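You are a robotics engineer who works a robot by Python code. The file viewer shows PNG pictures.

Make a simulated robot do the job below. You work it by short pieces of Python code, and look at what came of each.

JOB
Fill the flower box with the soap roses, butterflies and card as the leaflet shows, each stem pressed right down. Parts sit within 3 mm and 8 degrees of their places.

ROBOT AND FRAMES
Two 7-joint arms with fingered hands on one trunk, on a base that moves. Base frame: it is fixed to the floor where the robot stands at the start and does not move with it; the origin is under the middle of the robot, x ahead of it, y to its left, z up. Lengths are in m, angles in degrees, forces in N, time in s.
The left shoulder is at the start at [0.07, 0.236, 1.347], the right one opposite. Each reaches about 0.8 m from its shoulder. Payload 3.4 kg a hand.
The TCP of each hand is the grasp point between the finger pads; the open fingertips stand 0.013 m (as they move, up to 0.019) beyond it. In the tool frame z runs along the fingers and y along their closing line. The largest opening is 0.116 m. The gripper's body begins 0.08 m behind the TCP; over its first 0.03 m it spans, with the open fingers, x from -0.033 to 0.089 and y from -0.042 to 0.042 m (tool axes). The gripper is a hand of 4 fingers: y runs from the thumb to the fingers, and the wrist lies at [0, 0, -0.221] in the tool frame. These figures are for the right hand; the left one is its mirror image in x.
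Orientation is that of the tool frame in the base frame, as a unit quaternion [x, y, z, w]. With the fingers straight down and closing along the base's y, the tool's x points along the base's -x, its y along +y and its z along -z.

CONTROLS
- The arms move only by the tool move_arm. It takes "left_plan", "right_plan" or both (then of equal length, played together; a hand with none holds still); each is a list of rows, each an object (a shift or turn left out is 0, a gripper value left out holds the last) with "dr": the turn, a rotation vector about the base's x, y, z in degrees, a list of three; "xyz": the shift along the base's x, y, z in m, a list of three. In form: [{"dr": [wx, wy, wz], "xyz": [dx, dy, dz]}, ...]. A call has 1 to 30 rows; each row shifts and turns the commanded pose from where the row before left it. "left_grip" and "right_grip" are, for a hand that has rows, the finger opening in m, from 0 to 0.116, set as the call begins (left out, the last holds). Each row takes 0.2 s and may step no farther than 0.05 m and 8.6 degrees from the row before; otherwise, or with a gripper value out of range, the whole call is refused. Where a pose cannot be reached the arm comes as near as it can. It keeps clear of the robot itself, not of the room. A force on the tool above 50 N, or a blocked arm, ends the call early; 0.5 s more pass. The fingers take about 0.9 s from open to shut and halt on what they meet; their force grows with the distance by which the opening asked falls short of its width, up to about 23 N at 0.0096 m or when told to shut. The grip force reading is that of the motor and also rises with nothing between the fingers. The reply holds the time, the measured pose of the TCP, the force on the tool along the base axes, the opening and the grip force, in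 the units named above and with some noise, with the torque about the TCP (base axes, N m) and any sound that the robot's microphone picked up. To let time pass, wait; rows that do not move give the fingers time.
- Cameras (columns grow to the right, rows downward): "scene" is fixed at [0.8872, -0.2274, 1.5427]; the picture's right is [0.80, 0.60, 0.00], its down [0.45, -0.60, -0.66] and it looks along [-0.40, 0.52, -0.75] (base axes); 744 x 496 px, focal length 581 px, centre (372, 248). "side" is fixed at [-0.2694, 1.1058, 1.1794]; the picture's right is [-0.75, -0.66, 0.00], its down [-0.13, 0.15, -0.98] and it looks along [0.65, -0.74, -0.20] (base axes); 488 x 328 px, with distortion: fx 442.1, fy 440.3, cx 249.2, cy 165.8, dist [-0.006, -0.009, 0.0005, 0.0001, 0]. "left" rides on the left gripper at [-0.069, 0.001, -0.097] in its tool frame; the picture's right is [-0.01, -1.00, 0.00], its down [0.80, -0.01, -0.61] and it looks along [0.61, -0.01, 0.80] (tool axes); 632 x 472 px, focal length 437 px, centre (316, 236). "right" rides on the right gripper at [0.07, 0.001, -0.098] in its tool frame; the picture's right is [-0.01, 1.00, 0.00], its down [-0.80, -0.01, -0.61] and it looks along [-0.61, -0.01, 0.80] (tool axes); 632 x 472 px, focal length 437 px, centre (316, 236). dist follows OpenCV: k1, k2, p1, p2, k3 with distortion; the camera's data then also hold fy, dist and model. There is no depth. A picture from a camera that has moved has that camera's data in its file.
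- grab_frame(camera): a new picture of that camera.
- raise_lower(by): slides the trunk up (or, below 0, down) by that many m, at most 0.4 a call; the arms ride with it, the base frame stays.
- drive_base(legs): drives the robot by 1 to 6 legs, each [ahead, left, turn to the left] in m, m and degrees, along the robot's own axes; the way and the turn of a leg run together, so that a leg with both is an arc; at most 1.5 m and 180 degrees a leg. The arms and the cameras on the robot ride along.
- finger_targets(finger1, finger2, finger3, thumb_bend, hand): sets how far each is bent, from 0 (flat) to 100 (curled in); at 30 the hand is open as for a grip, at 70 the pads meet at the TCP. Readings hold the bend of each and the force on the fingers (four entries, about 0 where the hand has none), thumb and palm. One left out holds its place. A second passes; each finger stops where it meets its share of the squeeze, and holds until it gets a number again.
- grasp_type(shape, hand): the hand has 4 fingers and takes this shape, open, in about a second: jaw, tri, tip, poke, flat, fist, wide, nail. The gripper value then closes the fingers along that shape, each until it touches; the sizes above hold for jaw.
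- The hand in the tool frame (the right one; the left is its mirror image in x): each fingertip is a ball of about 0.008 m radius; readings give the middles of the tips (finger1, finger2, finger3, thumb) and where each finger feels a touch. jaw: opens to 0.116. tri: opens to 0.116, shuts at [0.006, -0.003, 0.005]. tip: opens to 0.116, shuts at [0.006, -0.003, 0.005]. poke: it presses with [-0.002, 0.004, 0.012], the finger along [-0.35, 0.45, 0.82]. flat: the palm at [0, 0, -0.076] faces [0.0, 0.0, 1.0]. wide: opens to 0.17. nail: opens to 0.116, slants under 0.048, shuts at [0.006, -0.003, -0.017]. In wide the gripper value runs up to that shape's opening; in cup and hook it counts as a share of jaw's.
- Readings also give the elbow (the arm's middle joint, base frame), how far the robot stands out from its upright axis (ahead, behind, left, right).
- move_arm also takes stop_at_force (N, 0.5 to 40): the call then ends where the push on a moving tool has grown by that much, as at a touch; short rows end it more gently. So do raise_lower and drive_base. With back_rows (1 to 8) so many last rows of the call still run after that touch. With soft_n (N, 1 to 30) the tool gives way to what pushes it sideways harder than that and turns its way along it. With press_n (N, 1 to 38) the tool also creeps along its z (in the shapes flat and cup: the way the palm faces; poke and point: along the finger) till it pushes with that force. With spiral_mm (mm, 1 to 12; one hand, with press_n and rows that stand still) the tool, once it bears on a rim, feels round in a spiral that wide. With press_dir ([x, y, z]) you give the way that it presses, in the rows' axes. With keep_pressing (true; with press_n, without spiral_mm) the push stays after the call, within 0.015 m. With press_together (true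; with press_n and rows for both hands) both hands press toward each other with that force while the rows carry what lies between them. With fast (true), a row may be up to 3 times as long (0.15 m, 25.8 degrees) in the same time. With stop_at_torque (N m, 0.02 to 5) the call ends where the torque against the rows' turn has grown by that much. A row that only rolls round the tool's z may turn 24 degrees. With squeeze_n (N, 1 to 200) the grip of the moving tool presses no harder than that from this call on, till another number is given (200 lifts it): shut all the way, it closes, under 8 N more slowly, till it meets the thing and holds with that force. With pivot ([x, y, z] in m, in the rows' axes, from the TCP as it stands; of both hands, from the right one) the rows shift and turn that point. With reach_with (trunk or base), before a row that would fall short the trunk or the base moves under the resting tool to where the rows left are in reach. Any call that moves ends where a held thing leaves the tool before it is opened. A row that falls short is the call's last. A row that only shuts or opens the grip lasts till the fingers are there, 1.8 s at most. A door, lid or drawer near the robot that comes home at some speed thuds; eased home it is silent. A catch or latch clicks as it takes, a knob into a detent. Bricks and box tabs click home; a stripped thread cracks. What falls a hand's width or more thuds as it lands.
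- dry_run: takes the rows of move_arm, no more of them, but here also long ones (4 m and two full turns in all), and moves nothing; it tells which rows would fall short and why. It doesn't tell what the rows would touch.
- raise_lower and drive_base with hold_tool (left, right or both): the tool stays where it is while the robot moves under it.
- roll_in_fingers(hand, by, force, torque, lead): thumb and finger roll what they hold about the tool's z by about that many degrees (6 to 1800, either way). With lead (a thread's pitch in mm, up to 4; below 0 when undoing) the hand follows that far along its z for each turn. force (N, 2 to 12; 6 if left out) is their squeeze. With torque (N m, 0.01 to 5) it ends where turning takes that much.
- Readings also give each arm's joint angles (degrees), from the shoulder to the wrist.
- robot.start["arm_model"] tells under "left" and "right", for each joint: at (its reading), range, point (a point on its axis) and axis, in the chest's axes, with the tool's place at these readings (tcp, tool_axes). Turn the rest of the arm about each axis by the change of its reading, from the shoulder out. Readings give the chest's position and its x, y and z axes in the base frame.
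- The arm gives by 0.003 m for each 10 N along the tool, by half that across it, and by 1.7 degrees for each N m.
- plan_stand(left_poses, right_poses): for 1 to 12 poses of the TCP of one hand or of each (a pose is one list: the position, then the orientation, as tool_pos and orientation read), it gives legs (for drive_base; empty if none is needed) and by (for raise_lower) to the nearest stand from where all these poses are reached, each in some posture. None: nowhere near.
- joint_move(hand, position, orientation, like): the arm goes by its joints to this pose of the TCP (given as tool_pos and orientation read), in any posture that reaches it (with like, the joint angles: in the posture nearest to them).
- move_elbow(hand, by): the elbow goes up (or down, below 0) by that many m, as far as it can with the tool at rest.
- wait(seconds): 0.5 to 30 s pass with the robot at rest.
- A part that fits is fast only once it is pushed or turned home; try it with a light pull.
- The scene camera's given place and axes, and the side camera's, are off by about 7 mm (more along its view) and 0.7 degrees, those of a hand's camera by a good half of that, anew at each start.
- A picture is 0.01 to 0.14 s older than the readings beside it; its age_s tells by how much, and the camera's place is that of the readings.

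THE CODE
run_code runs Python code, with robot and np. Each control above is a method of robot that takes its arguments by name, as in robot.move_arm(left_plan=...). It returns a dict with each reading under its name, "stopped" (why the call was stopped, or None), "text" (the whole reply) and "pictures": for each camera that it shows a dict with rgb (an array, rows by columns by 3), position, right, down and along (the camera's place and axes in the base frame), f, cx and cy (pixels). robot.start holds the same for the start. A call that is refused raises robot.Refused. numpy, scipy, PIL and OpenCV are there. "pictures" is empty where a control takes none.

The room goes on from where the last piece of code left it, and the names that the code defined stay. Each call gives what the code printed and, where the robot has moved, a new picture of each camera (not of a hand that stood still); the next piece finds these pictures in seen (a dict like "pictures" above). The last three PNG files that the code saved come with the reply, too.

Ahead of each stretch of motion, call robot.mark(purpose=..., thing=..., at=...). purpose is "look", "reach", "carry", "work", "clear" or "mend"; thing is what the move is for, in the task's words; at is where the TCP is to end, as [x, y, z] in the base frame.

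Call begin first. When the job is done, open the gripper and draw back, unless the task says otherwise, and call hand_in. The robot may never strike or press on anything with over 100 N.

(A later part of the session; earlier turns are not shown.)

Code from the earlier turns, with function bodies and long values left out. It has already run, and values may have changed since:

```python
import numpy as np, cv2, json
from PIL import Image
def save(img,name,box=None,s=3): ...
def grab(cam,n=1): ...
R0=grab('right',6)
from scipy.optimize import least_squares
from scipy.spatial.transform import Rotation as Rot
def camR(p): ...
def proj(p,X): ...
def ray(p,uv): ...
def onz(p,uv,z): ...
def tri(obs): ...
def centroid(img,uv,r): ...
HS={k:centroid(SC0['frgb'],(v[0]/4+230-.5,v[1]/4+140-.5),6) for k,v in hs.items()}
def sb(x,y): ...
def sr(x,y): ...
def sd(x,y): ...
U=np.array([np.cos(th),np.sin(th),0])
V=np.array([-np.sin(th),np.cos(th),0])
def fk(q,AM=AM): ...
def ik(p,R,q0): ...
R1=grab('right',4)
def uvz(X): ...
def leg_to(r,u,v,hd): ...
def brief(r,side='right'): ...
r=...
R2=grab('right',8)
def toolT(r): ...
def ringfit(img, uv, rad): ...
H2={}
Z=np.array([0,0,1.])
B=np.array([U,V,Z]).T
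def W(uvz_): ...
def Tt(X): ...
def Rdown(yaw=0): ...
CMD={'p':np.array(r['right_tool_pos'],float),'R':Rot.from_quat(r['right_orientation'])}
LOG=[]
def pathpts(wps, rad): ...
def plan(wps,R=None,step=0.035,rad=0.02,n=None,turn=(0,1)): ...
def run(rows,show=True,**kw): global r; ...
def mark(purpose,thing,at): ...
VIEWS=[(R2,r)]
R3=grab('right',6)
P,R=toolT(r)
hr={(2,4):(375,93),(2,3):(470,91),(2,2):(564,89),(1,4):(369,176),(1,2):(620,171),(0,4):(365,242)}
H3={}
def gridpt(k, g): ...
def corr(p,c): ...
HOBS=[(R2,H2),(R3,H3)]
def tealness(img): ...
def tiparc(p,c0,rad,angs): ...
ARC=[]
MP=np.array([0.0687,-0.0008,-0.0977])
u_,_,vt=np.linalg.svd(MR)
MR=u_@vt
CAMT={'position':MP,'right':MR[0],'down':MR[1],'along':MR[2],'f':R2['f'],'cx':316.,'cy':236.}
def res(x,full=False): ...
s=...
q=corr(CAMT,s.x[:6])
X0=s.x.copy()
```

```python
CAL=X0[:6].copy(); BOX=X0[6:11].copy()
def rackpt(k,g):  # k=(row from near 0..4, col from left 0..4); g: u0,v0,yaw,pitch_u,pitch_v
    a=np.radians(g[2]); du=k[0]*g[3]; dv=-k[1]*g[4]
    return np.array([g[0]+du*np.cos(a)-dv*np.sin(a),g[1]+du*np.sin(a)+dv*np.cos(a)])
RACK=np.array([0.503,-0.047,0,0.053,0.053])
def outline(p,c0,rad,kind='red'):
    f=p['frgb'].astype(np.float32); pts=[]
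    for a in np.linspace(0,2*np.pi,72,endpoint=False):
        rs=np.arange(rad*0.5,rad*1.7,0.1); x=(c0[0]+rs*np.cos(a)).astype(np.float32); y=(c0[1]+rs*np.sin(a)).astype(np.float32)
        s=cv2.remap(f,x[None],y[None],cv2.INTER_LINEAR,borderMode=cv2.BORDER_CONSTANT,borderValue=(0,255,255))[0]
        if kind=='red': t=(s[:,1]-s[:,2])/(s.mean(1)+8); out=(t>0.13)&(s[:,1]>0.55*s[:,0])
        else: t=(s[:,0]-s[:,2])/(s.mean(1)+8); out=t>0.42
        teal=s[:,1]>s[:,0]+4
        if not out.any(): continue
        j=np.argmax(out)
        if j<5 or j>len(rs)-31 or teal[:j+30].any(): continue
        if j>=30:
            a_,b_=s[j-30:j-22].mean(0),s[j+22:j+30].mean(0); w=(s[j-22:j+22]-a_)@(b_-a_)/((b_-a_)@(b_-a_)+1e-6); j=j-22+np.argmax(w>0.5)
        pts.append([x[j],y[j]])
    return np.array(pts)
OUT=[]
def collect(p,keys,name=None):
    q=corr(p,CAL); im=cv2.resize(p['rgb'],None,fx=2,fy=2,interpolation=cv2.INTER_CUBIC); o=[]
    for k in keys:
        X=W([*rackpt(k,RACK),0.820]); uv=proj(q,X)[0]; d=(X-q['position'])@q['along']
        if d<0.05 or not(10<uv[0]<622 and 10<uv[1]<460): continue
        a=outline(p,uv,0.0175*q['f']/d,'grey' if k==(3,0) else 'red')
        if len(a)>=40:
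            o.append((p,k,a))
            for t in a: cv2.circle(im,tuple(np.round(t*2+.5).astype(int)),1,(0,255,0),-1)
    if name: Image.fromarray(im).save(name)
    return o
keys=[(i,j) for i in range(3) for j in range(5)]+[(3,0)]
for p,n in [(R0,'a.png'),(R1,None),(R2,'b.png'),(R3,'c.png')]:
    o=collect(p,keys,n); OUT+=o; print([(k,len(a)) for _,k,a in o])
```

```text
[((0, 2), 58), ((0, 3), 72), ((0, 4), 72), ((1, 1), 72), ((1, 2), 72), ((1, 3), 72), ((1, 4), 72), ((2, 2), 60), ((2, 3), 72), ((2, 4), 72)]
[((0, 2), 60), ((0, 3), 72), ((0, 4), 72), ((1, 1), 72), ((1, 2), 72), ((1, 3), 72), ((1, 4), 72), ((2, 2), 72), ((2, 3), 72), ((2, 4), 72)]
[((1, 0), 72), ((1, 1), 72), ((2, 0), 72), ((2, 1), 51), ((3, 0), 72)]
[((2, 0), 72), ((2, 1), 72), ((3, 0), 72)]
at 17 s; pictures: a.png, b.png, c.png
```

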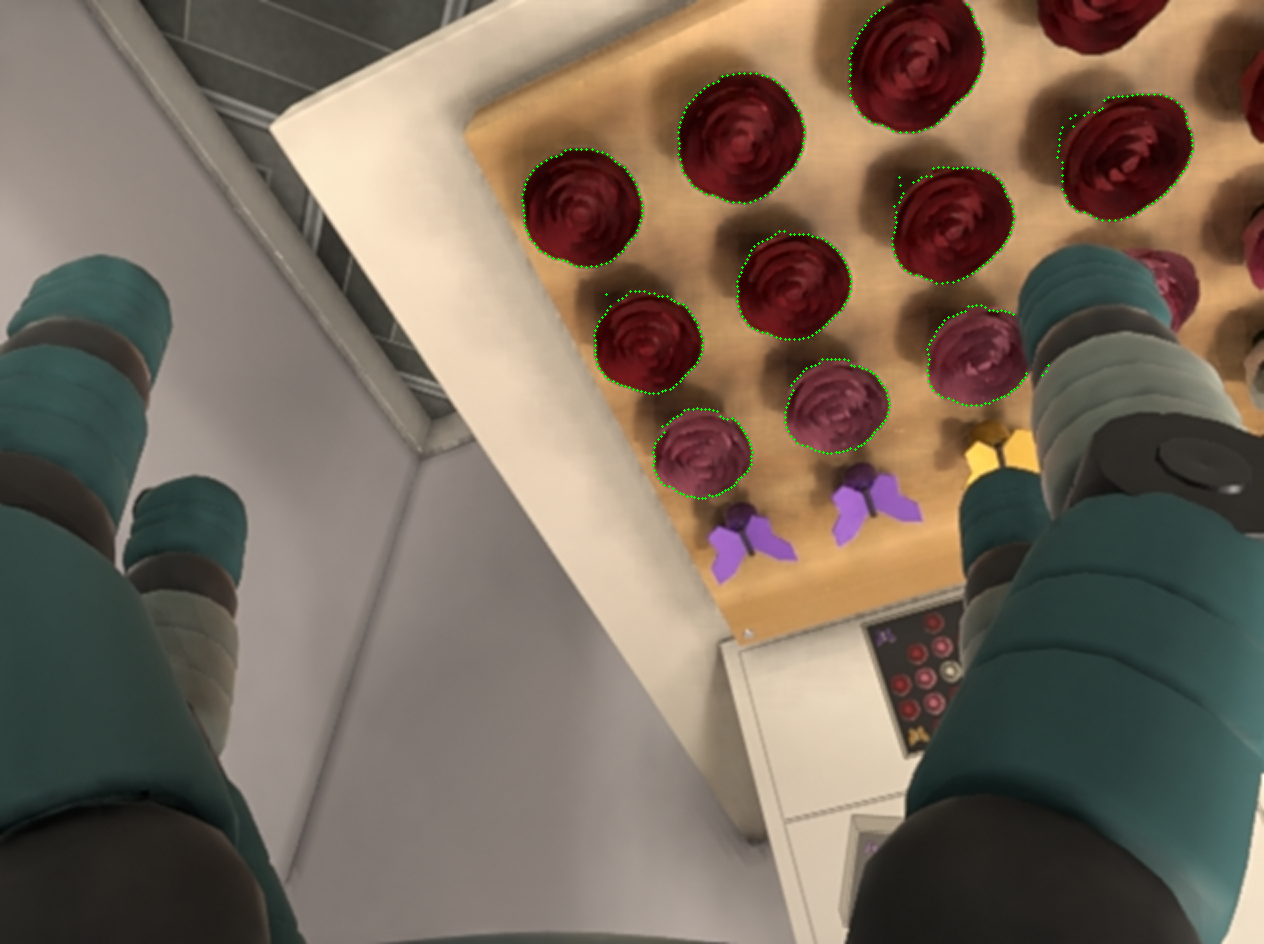

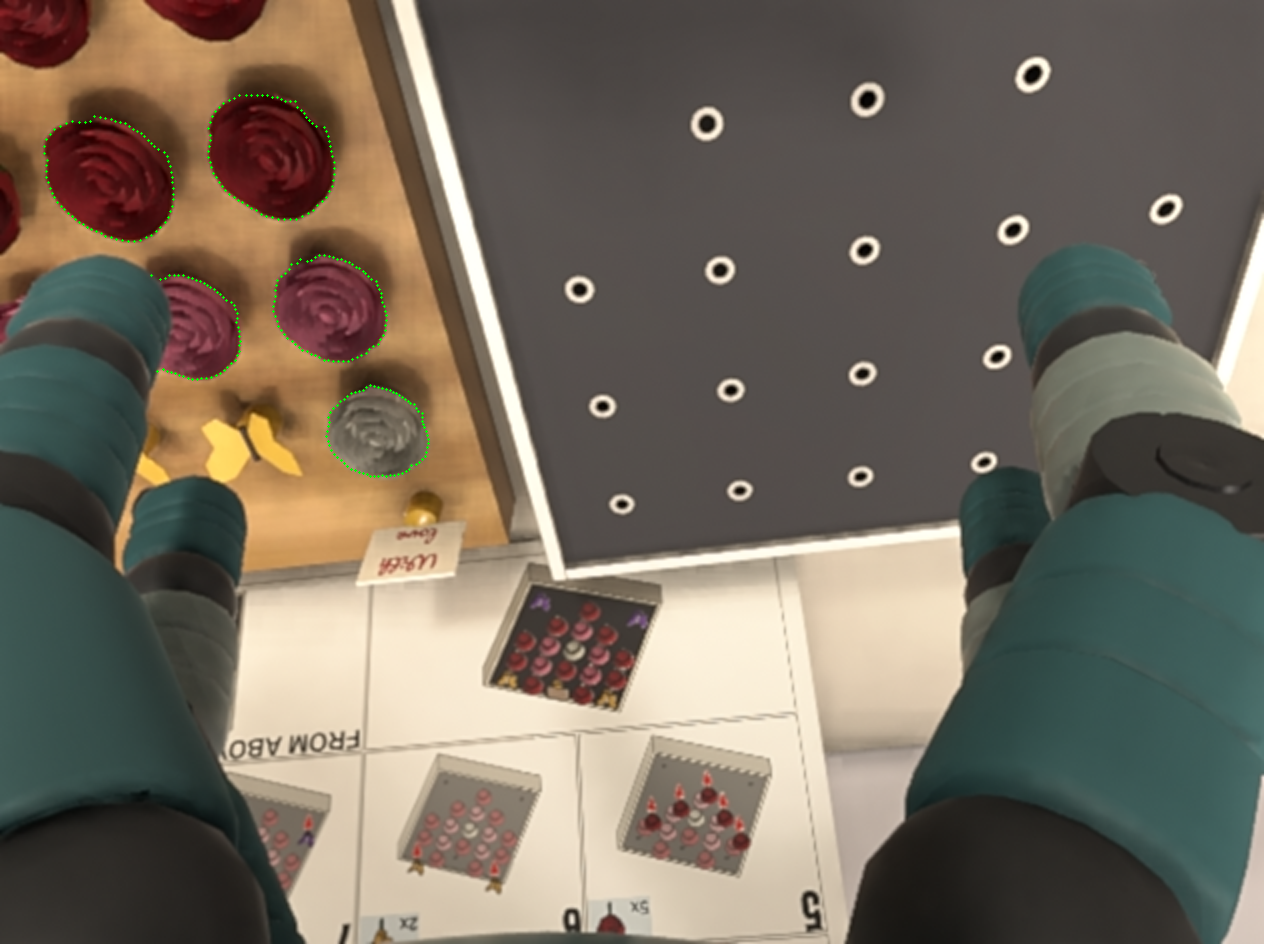

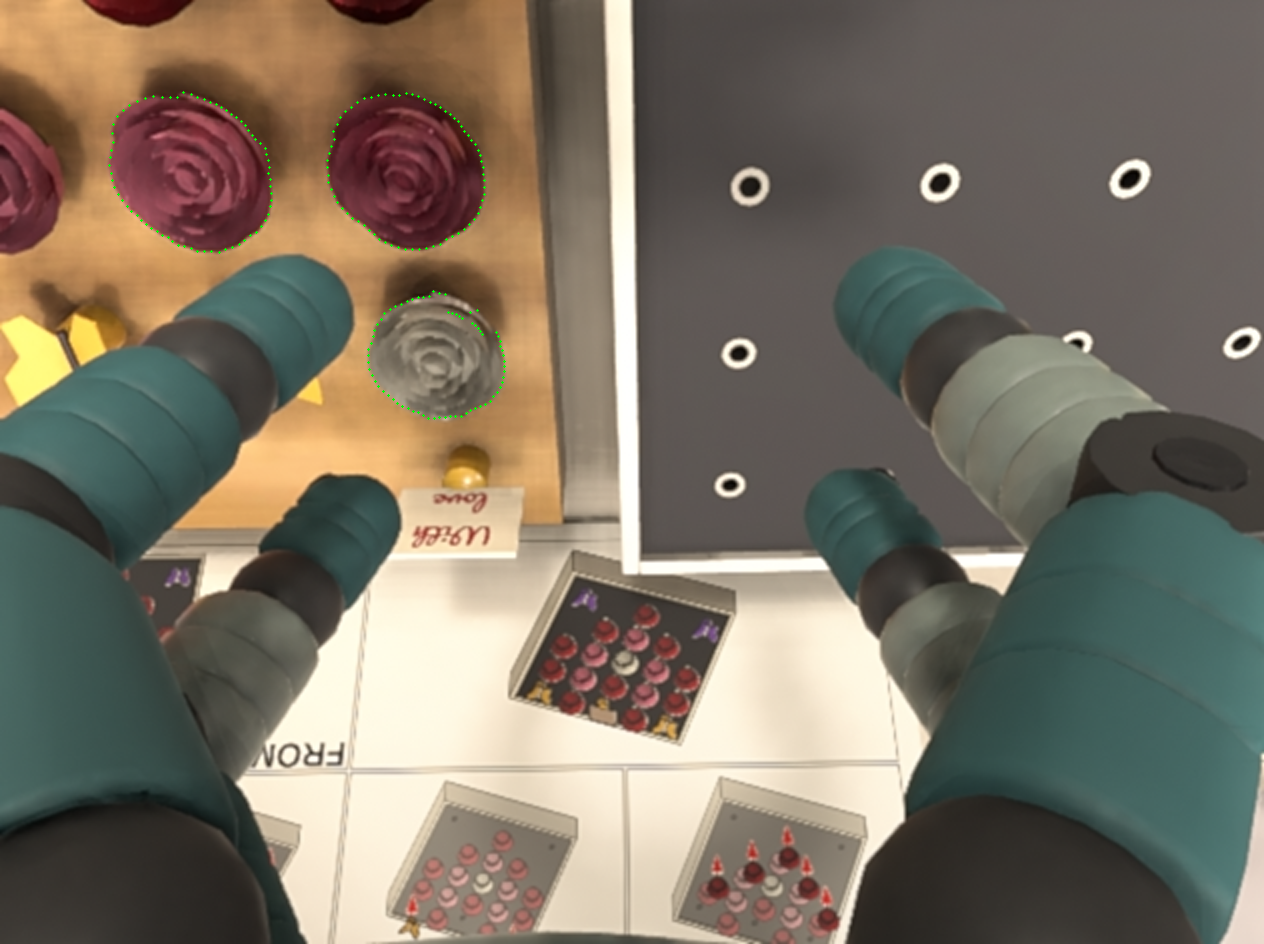

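```python
def rays(q,a):
    d=np.c_[(a[:,0]-q['cx'])/q['f'],(a[:,1]-q['cy'])/q['f'],np.ones(len(a))]@camR(q); return d/np.linalg.norm(d,axis=1)[:,None]
tt=np.linspace(0,0.9,16)
def headres(q,a,c,sh):
    z0,Rr,h=sh; d=rays(q,a)@B; o=Tt(q['position'])
    zs=z0-h*tt; rs=Rr*np.sqrt(1-tt**2)
    s=(zs[None]-o[2])/d[:,2:3]; x=o[0]+s*d[:,0:1]-c[0]; y=o[1]+s*d[:,1:2]-c[1]
    return (np.hypot(x,y)-rs[None]).min(1)
def res2(x):
    return np.concatenate([headres(corr(p,CAL),a,rackpt(k,x[:5]),x[5:8]) for p,k,a in OUT])*1000
s=least_squares(res2,[*RACK,0.826,0.0175,0.02],loss='soft_l1',f_scale=0.5,x_scale=[.001,.001,1,.001,.001,.001,.001,.001]); print(s.x.round(4),np.std(s.fun))
RACK=s.x[:5].copy(); SH=s.x[5:8].copy()
for p,k,a in OUT:
    q=corr(p,CAL); t=least_squares(lambda c:headres(q,a,c,SH)*1000,rackpt(k,RACK),loss='soft_l1',f_scale=0.5,x_scale=.001)
    print(k,[i for i,v in enumerate((R0,R1,R2,R3)) if v is p],((t.x-rackpt(k,RACK))*1000).round(1),np.std(t.fun).round(2))
q2,q3=corr(R2,CAL),corr(R3,CAL)
def c2(x,y): return np.array((x/6+80-.5,y/6+110-.5))
def c3(x,y): return np.array((x/5+60-.5,y/5+100-.5))
for n,a,b in [('bud',c2(653,655),c3(788,410)),('wingtip',c2(427,770),c3(507,513)),('card top l',c2(588,1093),None),('card top r',c2(884,1062),c3(990,888)),('card bot l',c2(642,930),c3(708,722)),('card bot r',c2(919,905),sr(524,488)),('bead',c2(790,868),c3(866,672)),
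  ('body rear',c2(247,620),sr(62,331)),('hindwing L',c2(165,598),sr(22,315)),('rack corner',c2(1045,972),sr(563,523))]:
    if b is None: continue
    X,e=tri([(q2,a),(q3,b)]); print(n,uvz(X),np.round(e,4))
print(rackpt((3,0),RACK),rackpt((3,1),RACK),rackpt((4,0),RACK))
```

```text
[ 0.5053 -0.0471 -0.7852  0.0526  0.0527  0.8225  0.0186  0.0194] 0.9047755599959882
(0, 2) [0] [ 0.5 -0.6] 0.4
(0, 3) [0] [ 0.2 -0.6] 0.32
(0, 4) [0] [ 0.2 -0.5] 0.38
(1, 1) [0] [ 0.3 -1. ] 0.83
(1, 2) [0] [ 0.2 -0.8] 0.84
(1, 3) [0] [ 0.2 -0.7] 0.43
(1, 4) [0] [ 0.1 -0.6] 0.7
(2, 2) [0] [ 0.4 -1. ] 1.26
(2, 3) [0] [ 0.2 -0.7] 0.49
(2, 4) [0] [ 0.2 -0.6] 0.54
(0, 2) [1] [-0.   0.8] 0.38
(0, 3) [1] [-0.3  0.8] 0.33
(0, 4) [1] [-0.2  0.7] 0.38
(1, 1) [1] [-0.2  0.6] 1.59
(1, 2) [1] [-0.1  0.7] 1.32
(1, 3) [1] [-0.1  0.6] 0.68
(1, 4) [1] [-0.1  0.6] 0.47
(2, 2) [1] [0.  0.5] 1.67
(2, 3) [1] [-0.   0.6] 0.81
(2, 4) [1] [-0.   0.7] 0.52
(1, 0) [2] [0.  0.1] 0.52
(1, 1) [2] [-0.2  0.1] 0.4
(2, 0) [2] [-0.1  0.1] 0.37
(2, 1) [2] [-0.1 -0.3] 0.58
(3, 0) [2] [ 0.  -0.1] 0.45
(2, 0) [3] [-0.1  0.1] 0.4
(2, 1) [3] [-0.3  0. ] 0.34
(3, 0) [3] [ 0.1 -0.2] 1.47
bud [ 0.6654 -0.0505  0.8188] [0.0001 0.0001]
wingtip [ 0.6776 -0.0852  0.8203] [0.0003 0.0003]
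card top r [ 0.7171 -0.0303  0.8438] [0. 0.]
card bot l [ 0.7137 -0.0693  0.8146] [0. 0.]
card bot r [ 0.7177 -0.0308  0.811 ] [0.0002 0.0002]
bead [ 0.7159 -0.0509  0.8017] [0. 0.]
body rear [0.481  0.0831 1.1265] [0.013 0.013]
hindwing L [0.4965 0.0667 1.1002] [0.0127 0.0127]
rack corner [ 0.7449 -0.0205  0.7973] [0.0001 0.0001]
[ 0.66294008 -0.04921992] [ 0.66221733 -0.10195438] [ 0.7155016 -0.0499403]
at 17 s; pictures: none, as the robot has not moved
```

```python
def tcp_from(p):
    Rc=camR(p); u_,_,vt=np.linalg.svd(Rc); R=(u_@vt).T@MR
    return p['position']-R@MP,R
def state(p=None):
    p=p or r['pictures'].get('right') or grab('right')
    P,R=tcp_from(p); e=(Rot.from_matrix(R)*Rdown().inv()).as_rotvec(degrees=True)
    return Tt(P),Tt(e)
print(state(R3),Tt(CMD['p']))
a,e=state(R3); off=a-Tt(CMD['p'])
# take the measured pose as the reference from here on
CMD['p']=W(a); CMD['R']=Rot.from_matrix(tcp_from(R3)[1])
c=rackpt((3,0),RACK)
run(plan([[c[0]-0.004,c[1]+0.004,0.875],[c[0],c[1],0.852]],Rdown()),right_grip=0.033)
R4=grab('right',6); VIEWS.append((R4,r)); print(state(R4),r['right_fingertips'])
save(R4['rgb'],'a.png',None,2)
```

```text
(array([6.12501825e-01, 9.30460927e-04, 9.33240137e-01]), array([ 0.43650562, -0.19401976, -0.43710293])) [0.612 0.004 0.935]
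t 18.9 uvz [ 0.6634 -0.0486  0.8538] rot [-0.18 -0.27  0.23] F(uvz) [ 0.6  0.5 -0.5] T [0.0, 0.0, 0.01] gap 0.0313 grip 0.1 ff [0.0, 0.1, 0.0, 0.2, 0.0, 0.0] stop None
   >> right joints allow a turn about the tool's z of: [270.0, -120.0]
   cmd [ 0.6629 -0.0492  0.852 ] elbow [ 0.4  -0.17  1.14] q [16.0, 40.2, -35.9, 85.9, 43.5, -79.1, -66.4]
(array([ 0.6644147 , -0.04920156,  0.85303284]), array([-0.25630473, -0.19629177,  0.18128192])) [[0.0189, 0.0238, 0.0044], [-0.0185, 0.0241, 0.0049], [-0.019, -0.0241, 0.0055], [0.0189, -0.0255, 0.0052]]
at 19 s; pictures: scene, right, side, a.png
```

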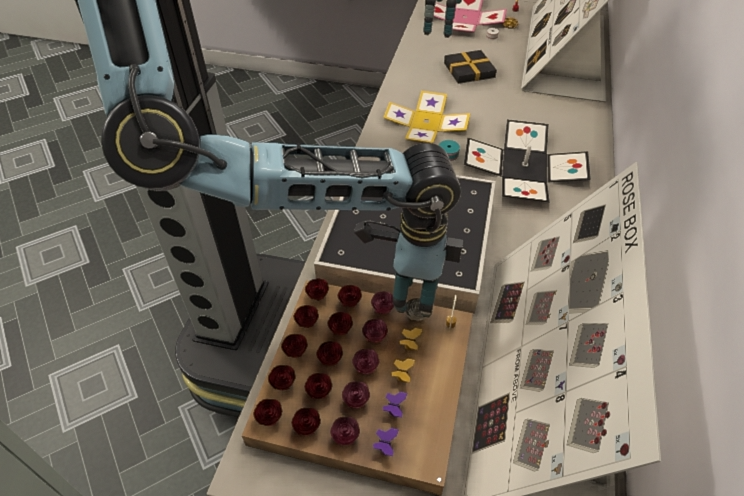

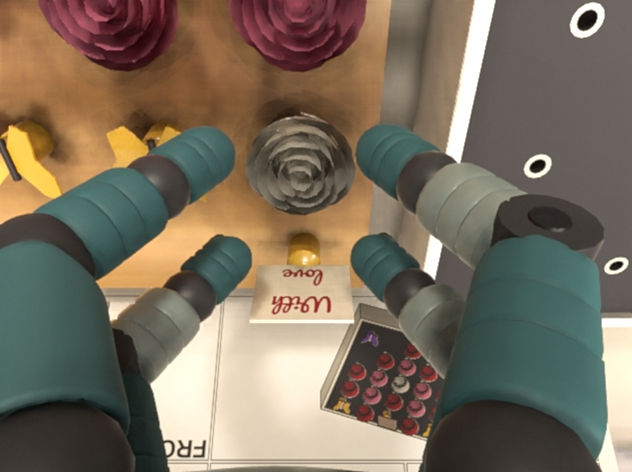

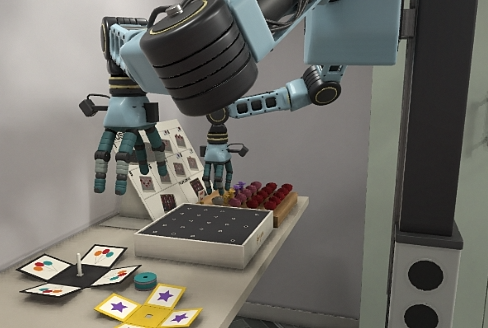

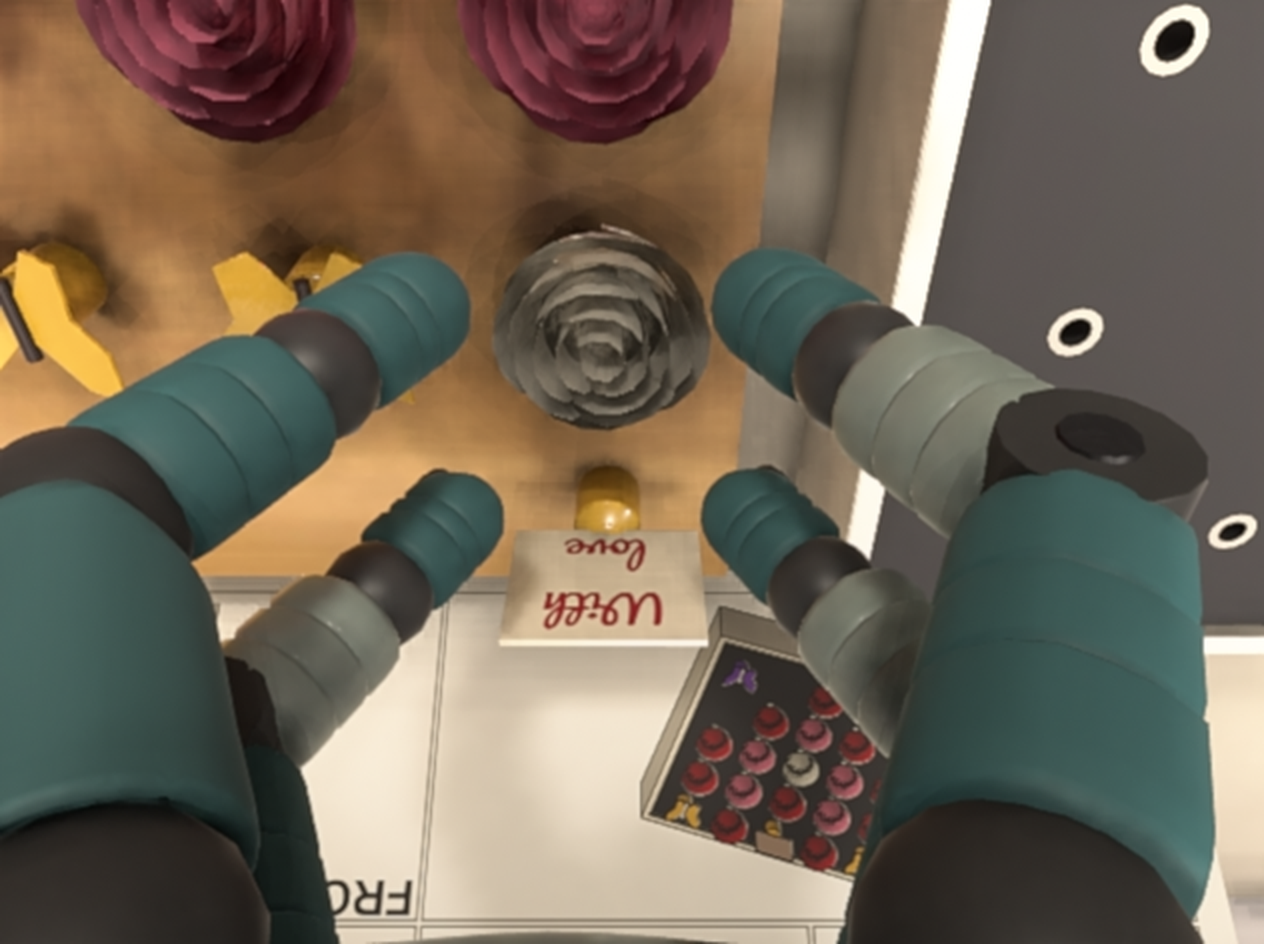

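```python
def findholes(p,cal=None,skip=()):
    q=corr(p,CAL if cal is None else cal); H={}
    for k in HS:
        if k in skip: continue
        X=gridpt(k,BOX); d=(X-q['position'])@q['along']
        if d<0.05: continue
        uv=proj(q,X)[0]; rad=0.0052*q['f']/d
        if not(rad*1.3<uv[0]<631-rad*1.3 and rad*1.3<uv[1]<471-rad*1.3): continue
        try: f=ringfit(p['frgb'],uv,rad*1.15)
        except Exception: f=None
        if f is None or f[2]>0.25 or f[3]<46 or np.linalg.norm(f[0]-uv)>rad or abs(max(f[1])/2/rad-1)>0.35: continue
        H[k]=f[0]
    return H
H4=findholes(R4); print(H4)
HOBS=[(R2,H2),(R3,H3),(R4,H4)]
for i,c0 in enumerate([(386,153),(376,259),(226,262),(205,156)]):
    angs=np.arange(100,195,5) if i<2 else np.arange(-15,85,5)
    a=tiparc(R4,c0,30 if i in(0,3) else 25,angs); ARC.append((R4,np.array(r['right_fingertips'][i]),a)); print(i,len(a))
o=collect(R4,[(3,0)],'a.png'); OUT+=o
def bundle(views,rs_fixed=None):
    n=len(views); idx={id(p):i for i,p in enumerate(views)}
    def f(x):
        c=x[:6]; qs=[corr(p,c+x[20+6*i:26+6*i]) for i,p in enumerate(views)]; out=[]
        for p,H in HOBS:
            if H and id(p) in idx: out.append((proj(qs[idx[id(p)]],np.array([gridpt(k,x[6:11]) for k in H]))-np.array(list(H.values()))).ravel()/0.15)
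        q=corr(CAMT,c)
        for p,t,a in ARC: out.append((np.linalg.norm(np.cross(t-q['position'],rays(q,a)),axis=1)-x[11])/0.0015)
        for p,k,a in OUT:
            if id(p) in idx:
                e=headres(qs[idx[id(p)]],a,rackpt(k,x[12:17]),x[17:20])/0.0005; out.append(np.sign(e)*np.sqrt(np.log1p(e*e))/2.5)
        out.append(x[3:6]/0.5); out.append(x[20:]/np.tile([.0005]*3+[.08]*3,n))
        if rs_fixed: out.append([(x[11]-rs_fixed)/0.00005])
        return np.concatenate(out)
    x0=np.r_[CAL,BOX,0.0075,RACK,SH,np.zeros(6*n)]
    xs=np.r_[[.001]*3,[.1]*3,[.001]*3,.1,.0001,.001,.001,.001,.1,.0001,.0001,[.001]*3,np.tile([.001]*3+[.1]*3,n)]
    s=least_squares(f,x0,x_scale=xs); x=s.x
    print('cal',(x[:3]*1000).round(2),x[3:6].round(3),'camT',corr(CAMT,x[:6])['position'].round(4),'rs',x[11].round(4)); print('box',x[6:11].round(5)); print('rack',x[12:17].round(5),'sh',x[17:20].round(4),'cost',round(s.cost,1))
    print((x[20:].reshape(n,6)*[1000,1000,1000,1,1,1]).round(2))
    return x
VW=[R0,R1,R2,R3,R4]
xa=bundle(VW); xb=bundle(VW,0.008)
for x in (xa,xb):
    q=corr(R4,x[:6]+x[-6:]); qt=corr(CAMT,x[:6]); R=camR(q).T@camR(qt); P=q['position']-R@qt['position']
    print('TCP',uvz(P),'rose',rackpt((3,0),x[12:17]).round(4),'z0',x[17].round(4),Tt((Rot.from_matrix(R)*Rdown().inv()).as_rotvec(degrees=True)).round(2))
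```

```text
{(1, 4): array([537.29962158, 165.71026611])}
0 19
1 19
2 20
3 20
cal [ 5.61 -0.65 -6.22] [ 0.061 -0.294 -0.291] camT [ 0.0729  0.0048 -0.1022] rs 0.0079
box [ 0.61937  0.13533  0.81253 -0.07956  0.04898]
rack [ 0.50637 -0.0471  -0.71527  0.05277  0.05276] sh [0.8204 0.0187 0.019 ] cost 102.6
[[ 0.26 -0.06 -0.32 -0.01 -0.04 -0.02]
 [-0.3   0.29  0.35  0.04  0.05 -0.02]
 [-0.24  0.06 -0.21 -0.01 -0.02 -0.  ]
 [-0.04  0.33  0.45  0.01  0.04  0.02]
 [ 0.38 -0.57 -0.22 -0.04 -0.03 -0.01]]
cal [ 5.61 -0.7  -6.09] [ 0.062 -0.295 -0.289] camT [ 0.0729  0.0048 -0.1021] rs 0.008
box [ 0.61941  0.13533  0.81239 -0.07797  0.04898]
rack [ 0.50641 -0.04711 -0.71372  0.05277  0.05276] sh [0.8203 0.0187 0.019 ] cost 102.6
[[ 0.26 -0.06 -0.32 -0.01 -0.04 -0.02]
 [-0.29  0.29  0.35  0.04  0.05 -0.02]
 [-0.24  0.06 -0.21 -0.01 -0.02 -0.  ]
 [-0.04  0.33  0.45  0.01  0.04  0.02]
 [ 0.38 -0.57 -0.22 -0.04 -0.03 -0.01]]
TCP [ 0.6638 -0.0487  0.8528] rose [ 0.6647 -0.0491] z0 0.8204 [-0.23 -0.15  0.19]
TCP [ 0.6638 -0.0487  0.8528] rose [ 0.6647 -0.0491] z0 0.8203 [-0.23 -0.15  0.19]
at 19 s; pictures: a.png
```

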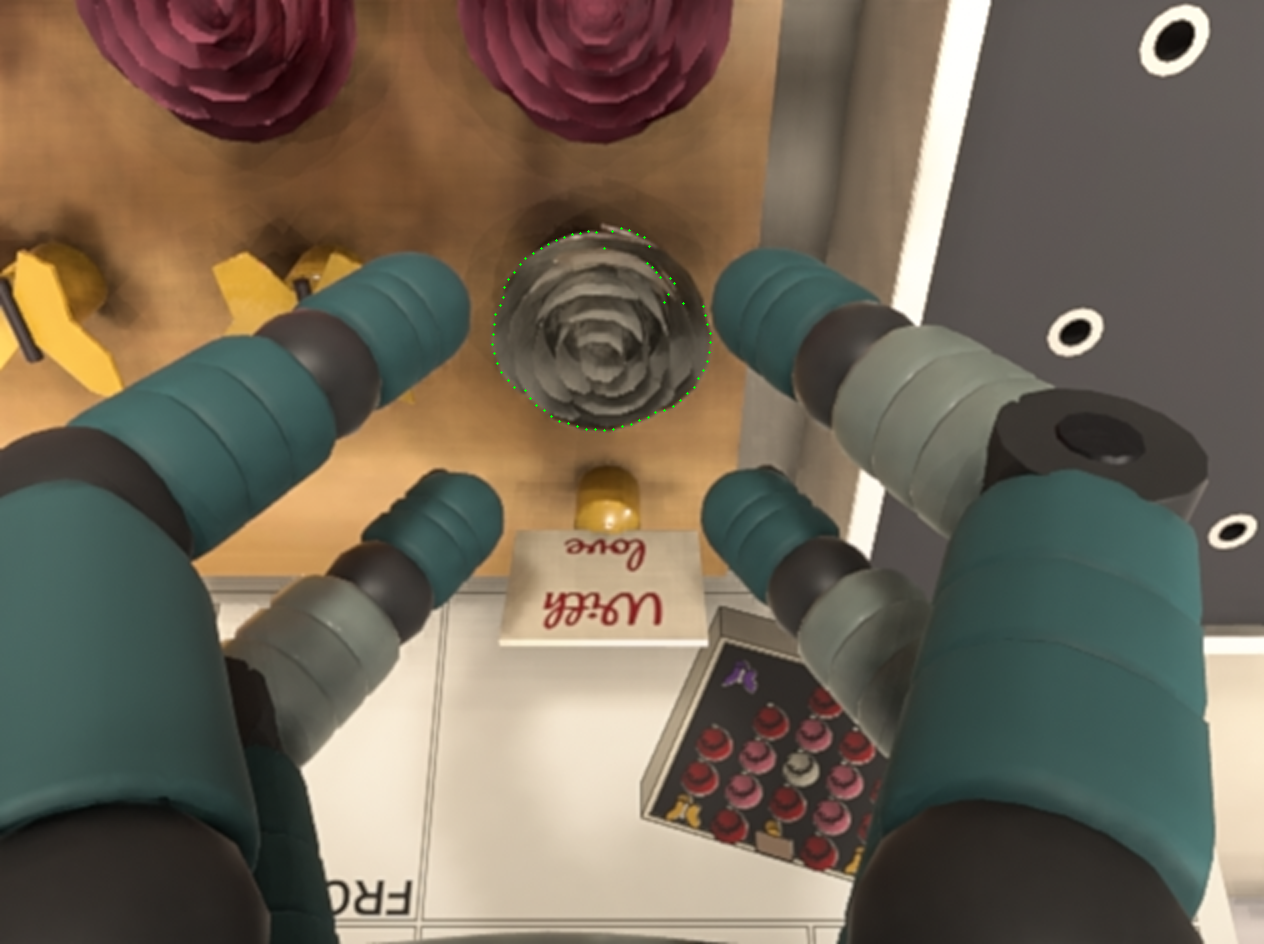

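```python
def adopt(x):
    global CAL,BOX,RACK,SH
    CAL=x[:6].copy();BOX=x[6:11].copy();RACK=x[12:17].copy();SH=x[17:20].copy()
adopt(xb)
c=rackpt((3,0),RACK); now=np.array([0.6638,-0.0487,0.8528])
tgt=Tt(CMD['p'])+np.array([c[0],c[1],0.8205])-now
run(plan([tgt],n=5),stop_at_force=4)
print(state())
save(r['pictures']['right']['rgb'],'a.png',(100,80,500,380),3)
if not r['stopped']:
    run([{'xyz':[0,0,0]}],right_grip=0.0,squeeze_n=8)
    print(r['text']); 
    R5=grab('right',4); save(R5['rgb'],'b.png',(100,80,500,380),3)
```

```text
t 21.0 uvz [ 0.6649 -0.0484  0.8195] rot [-0.18 -0.27  0.23] F(uvz) [-0.3  0.7  1.1] T [0.0, -0.04, 0.04] gap 0.0319 grip 0.2 ff [0.0, 0.0, 0.1, 0.1, 0.0, 0.0] stop None
   >> right joints allow a turn about the tool's z of: [270.0, -120.0]
   cmd [ 0.6638 -0.0496  0.8197] elbow [ 0.41 -0.15  1.13] q [16.5, 37.2, -37.6, 78.8, 41.8, -74.3, -68.6]
(array([ 0.66428914, -0.04912288,  0.8214381 ]), array([-0.24441676, -0.28336236,  0.12845242]))
Traceback (most recent call last):
  File "code19", line 10, in <module>
    save(r['pictures']['right']['rgb'],'a.png',(100,80,500,380),3)
         ~~~~~~~~~~~~~^^^^^^^^^
KeyError: 'right'
at 21 s; pictures: scene, right, side
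```

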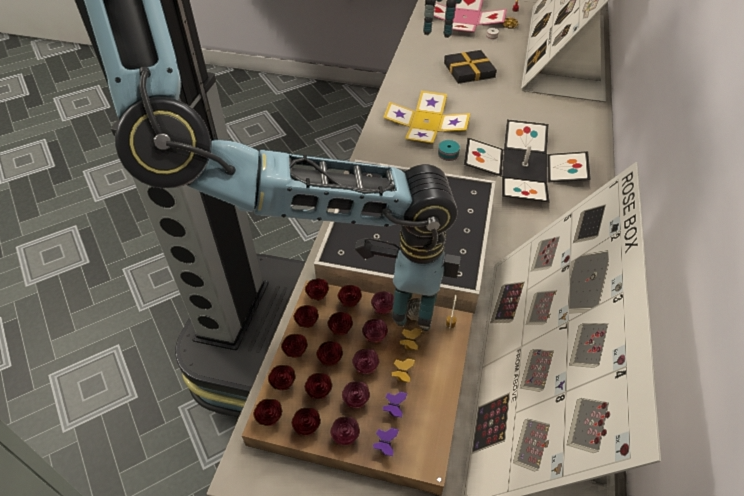

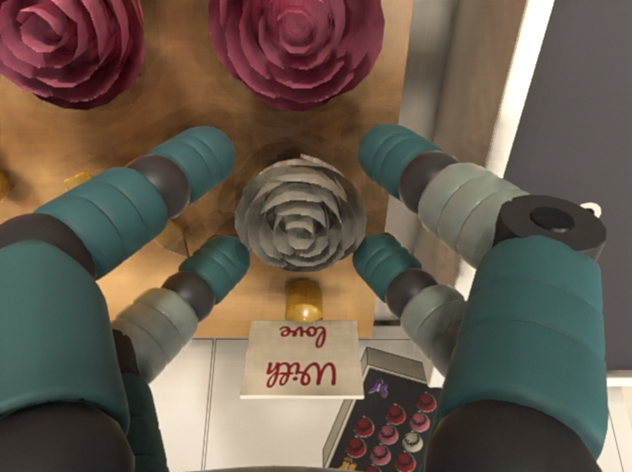

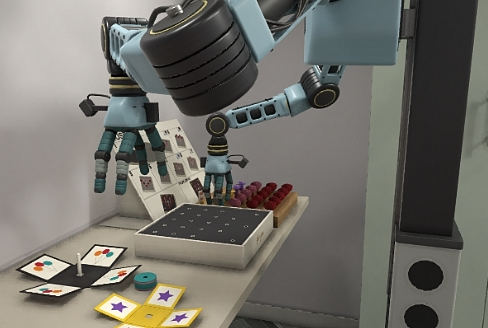

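```python
R5=grab('right',4)
def inhand(p,kind='red',z=0.0,show=None):
    # head centre in the tool frame from its outline (axis taken as upright)
    q=corr(CAMT,CAL); uv=proj(q,np.array([0,0,z+0.003]))[0]
    a=outline(p,uv,0.0187*q['f']/0.127,kind); d=rays(q,a); o=q['position']
    def f(x):
        zs=x[2]+SH[2]*tt; rs=SH[1]*np.sqrt(1-tt**2); s=(zs[None]-o[2])/d[:,2:3]
        return (np.hypot(o[0]+s*d[:,0:1]-x[0],o[1]+s*d[:,1:2]-x[1])-rs[None]).min(1)*1000
    s=least_squares(f,[0,0,z],loss='cauchy',f_scale=0.4,x_scale=.001)
    return (s.x*1000).round(2),len(a)
print(inhand(R5,'grey'))
run([{'xyz':[0,0,0]}],right_grip=0.0,squeeze_n=8)
print(r['text']); 
R6=grab('right',4); save(R5['rgb'],'a.png',(150,80,450,340),4); save(R6['rgb'],'b.png',(150,80,450,340),4)
print(inhand(R6,'grey'))
```

```text
(array([-1.2 ,  0.16,  0.81]), 66)
t 22.3 uvz [ 0.6649 -0.0486  0.8195] rot [-0.18 -0.27  0.23] F(uvz) [ 0.1  0.2 -0.1] T [0.01, -0.03, -0.04] gap 0.0133 grip 7.3 ff [7.2, 6.5, 7.1, 0.1, 5.8, 0.1] stop None
   >> right joints allow a turn about the tool's z of: [270.0, -120.0]
   cmd [ 0.6638 -0.0496  0.8197] elbow [ 0.41 -0.15  1.13] q [16.5, 37.2, -37.6, 78.8, 41.8, -74.3, -68.6]
time_s: 22.3
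left_tool_pos: [0.3521, 0.6954, 1.013]
left_orientation: [-0.204, 0.979, 0.0, 0.0]
left_ft_force: [0.5, -1.0, -0.4]
left_mean force: [-0.11, -0.13, 0.05]
left_ft_torque: [-0.02, 0.01, -0.03]
left_finger_gap: 0.116
left_grip_force: 0.0
left_shape: jaw
left_bend: [30.0, 30.0, 30.0, 30.0]
left_finger forces: [0.0, 0.1, 0.0, 0.0, 0.0, 0.0]
left_fingertips: [[-0.0189, 0.0663, 0.0046], [0.0192, 0.0661, 0.0044], [0.0194, -0.0658, 0.0049], [-0.0194, -0.066, 0.0045]]
left_joint angles: [21.5, 55.8, -36.8, 124.3, -122.2, 100.1, -41.4]
left_elbow: [0.0901, 0.7897, 1.1978]
right_tool_pos: [0.6276, 0.225, 0.8195]
right_orientation: [-0.209, 0.978, -0.002, 0.002]
right_ft_force: [0.0, 0.2, -0.1]
right_mean force: [-0.16, 0.09, 0.01]
right_ft_torque: [0.01, -0.03, -0.04]
right_finger_gap: 0.0133
right_grip_force: 7.3
right_shape: jaw
right_bend: [67.0, 66.0, 66.0, 65.0]
right_finger forces: [7.2, 6.5, 7.1, 0.1, 5.8, 0.1]
right_fingertips: [[0.0192, 0.0134, 0.0038], [-0.0191, 0.0138, 0.0042], [-0.0187, -0.0136, 0.004], [0.0184, -0.0143, 0.0041]]
right_touch: [[0.014, 0.0092, 0.0045], [-0.0157, 0.0091, 0.0036], [-0.0149, -0.0103, 0.0041], [0.0154, -0.0098, 0.0033]]
right_joint angles: [16.5, 37.2, -37.6, 78.8, 41.8, -74.3, -68.6]
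right_elbow: [0.4328, 0.0232, 1.1341]
right joints allow a turn about the tool's z of: [270.0, -120.0]
trunk travel left (down, up): [-0.853, 0.087]
robot x, y, heading: [0.1269, 0.3147, 23.6]
stands out: [0.462, 0.266, 0.547, 0.446]
chest position: [0.1087, 0.3262, 1.3485]
chest axes: [[0.9154, 0.4023, 0.0129], [-0.4021, 0.9155, -0.0149], [-0.0178, 0.0085, 0.9998]]
stops so far: 1
(array([ 0.86, -0.44, -1.78]), 38)
at 22 s; pictures: scene, right, side, a.png, b.png
```

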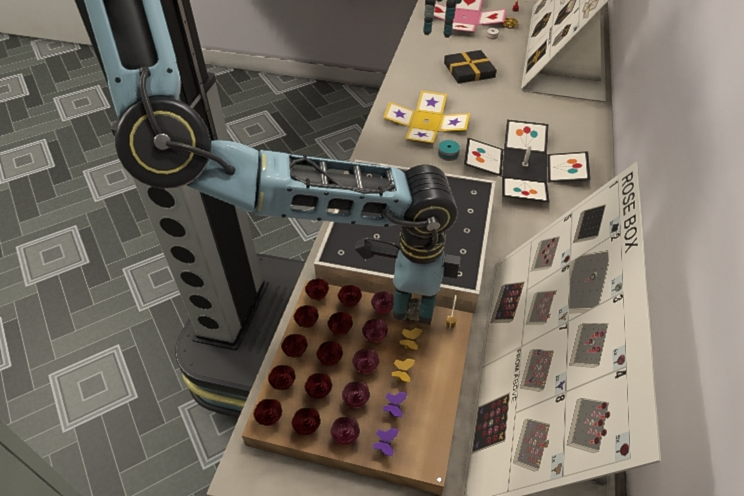

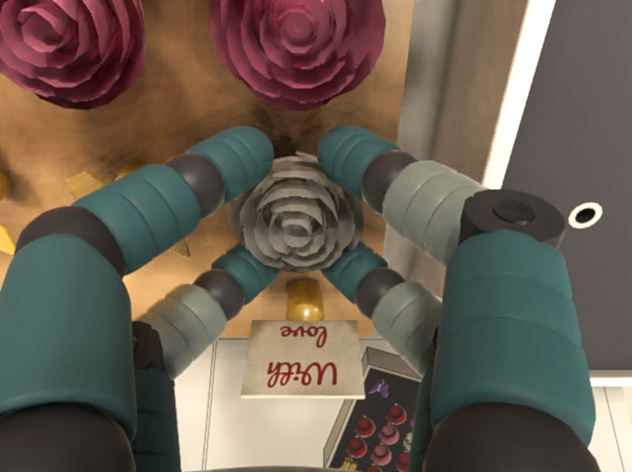

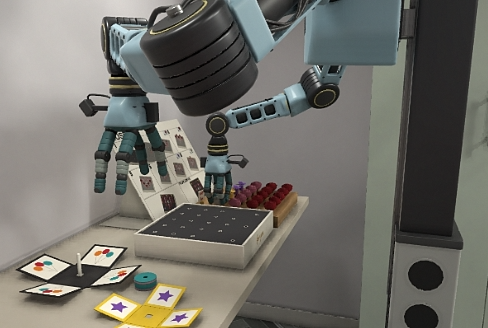

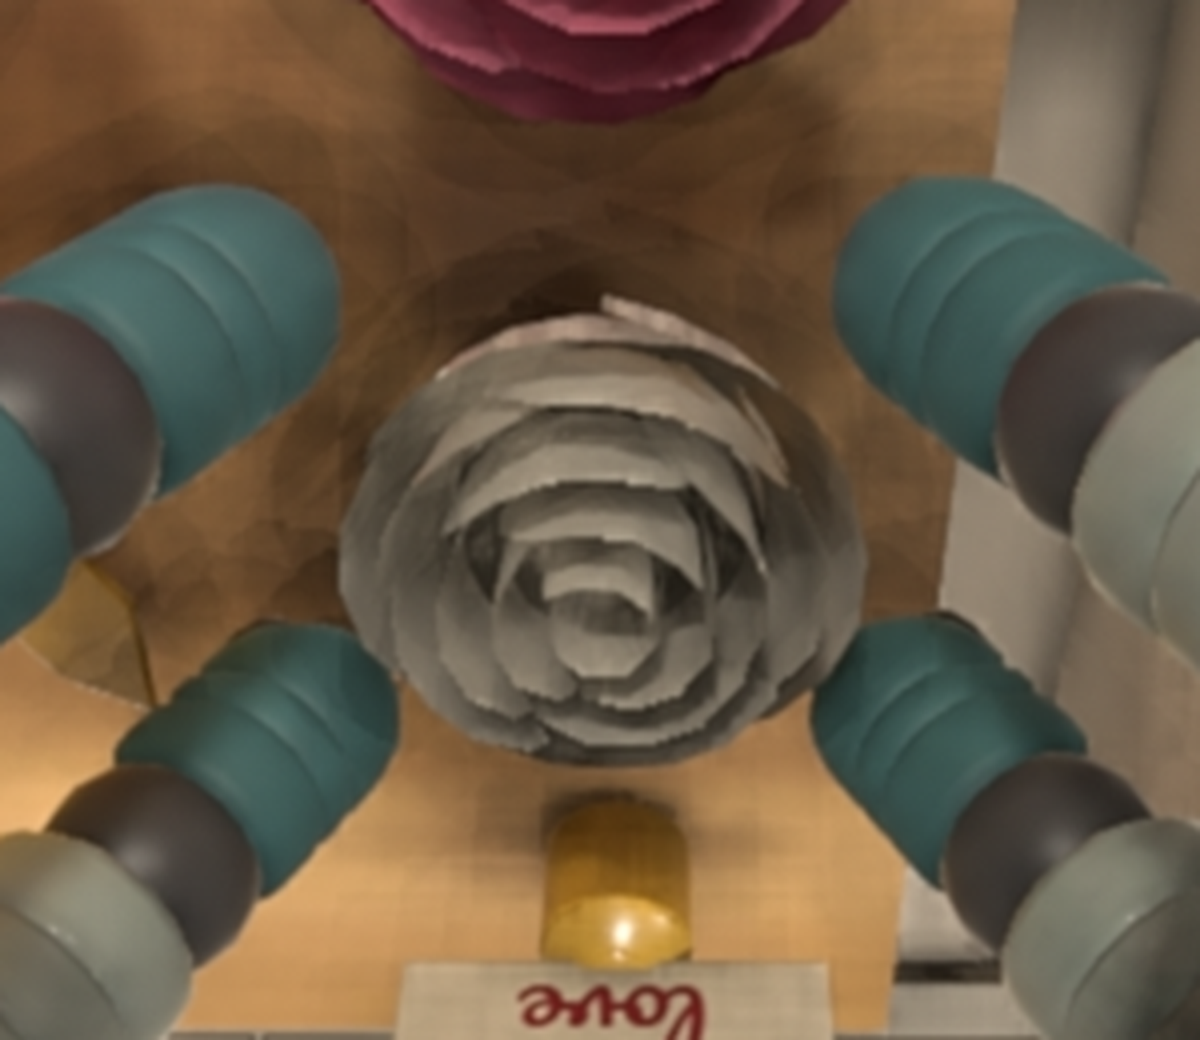

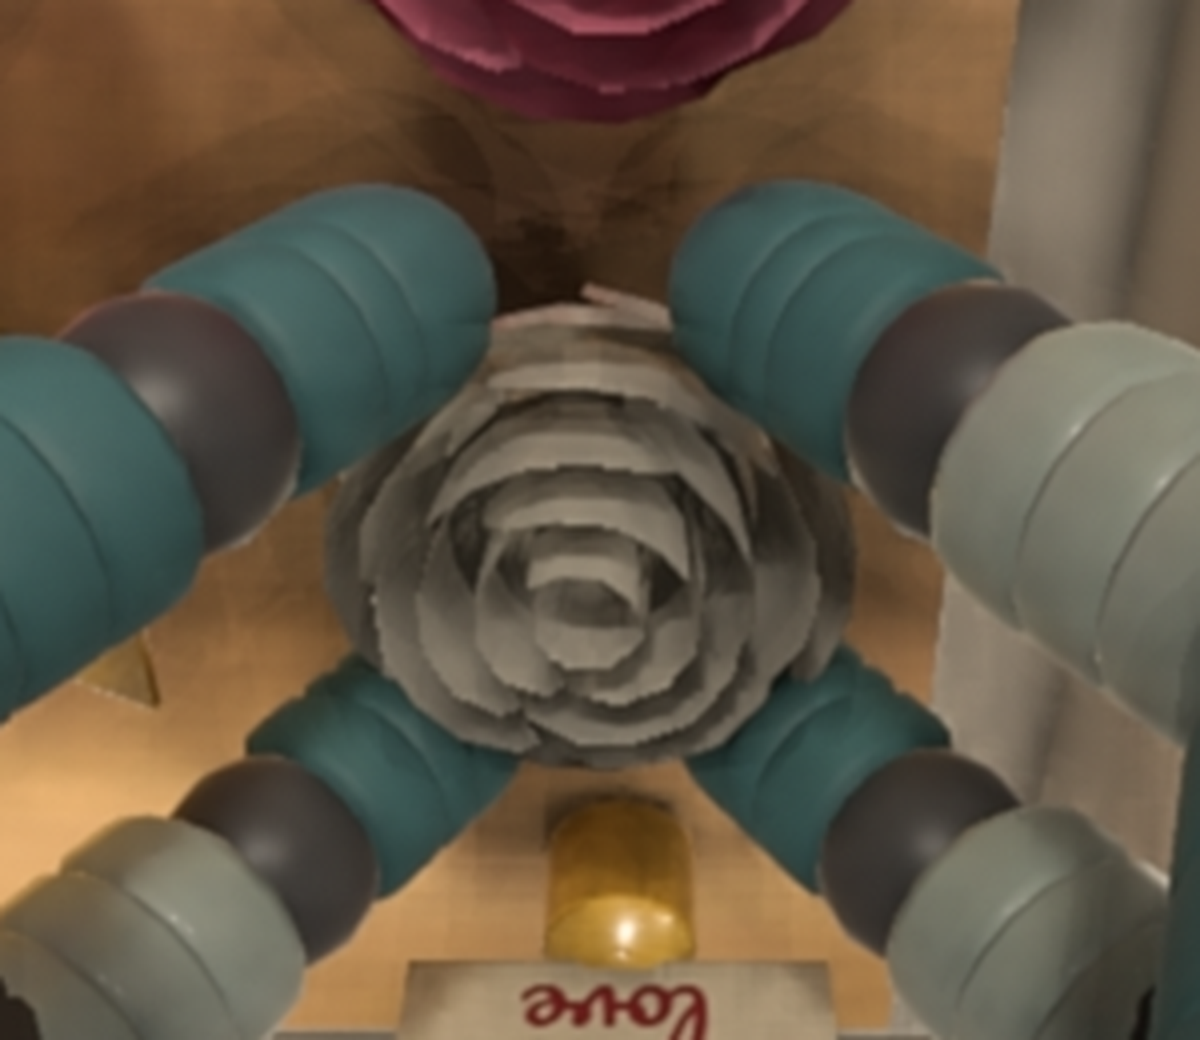

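```python
def hole(k): return Tt(gridpt(k,BOX))
h=hole((2,2)); p0=Tt(CMD['p']); print(h)
mark('carry','silver soap rose',[h[0],h[1],0.84])
OFF=np.array([-0.0009,-0.0005,-0.0008])  # commanded minus true
run(plan([[p0[0],p0[1],0.895],[h[0]+OFF[0],h[1]+OFF[1],0.895]],rad=0.025,step=0.035))
print(r.get('right_touch'),r['right_fingertips'])
R7=grab('right',6); save(R7['rgb'],'a.png',(150,40,450,300),4); print(state(R7))
H7=findholes(R7); print(H7)
SD=grab('side',6); save(SD['rgb'],'b.png',(160,130,260,250),9)
SC=grab('scene',6); save(SC['rgb'],'c.png',(350,130,470,270),8)
```

```text
[0.61940928 0.13533189 0.81238961]
t 24.8 uvz [0.6189 0.1335 0.8964] rot [0.   0.   0.23] F(uvz) [ 0.4  1.1 -0.2] T [-0.03, -0.01, 0.02] gap 0.0142 grip 7.9 ff [8.6, 7.7, 8.3, 0.0, 7.0, 0.0] stop None
   >> right joints allow a turn about the tool's z of: [150.0, -150.0]
   cmd [0.6185 0.1348 0.895 ] elbow [ 0.41 -0.1   1.11] q [18.5, 25.3, -47.7, 101.0, 31.7, -94.3, -42.6]
[[0.015, 0.0094, 0.003], [-0.0148, 0.0086, 0.0046], [-0.0153, -0.009, 0.0034], [0.0153, -0.0097, 0.0033]] [[0.0192, 0.0134, 0.0038], [-0.0191, 0.0138, 0.0042], [-0.0192, -0.0131, 0.0034], [0.0184, -0.0143, 0.0041]]
(array([0.61809914, 0.13377423, 0.89622905]), array([-0.10697709,  0.05780326,  0.33374263]))
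{(2, 0): array([531.14825439, 109.17214966]), (2, 1): array([419.68676758, 109.72792053]), (2, 2): array([308.16043091, 110.2811203 ]), (2, 3): array([196.60862732, 110.887146  ]), (2, 4): array([ 84.93780518, 111.45305634]), (0, 4): array([140.07624817, 276.34490967])}
at 25 s; pictures: scene, right, side, a.png, b.png, c.png
```

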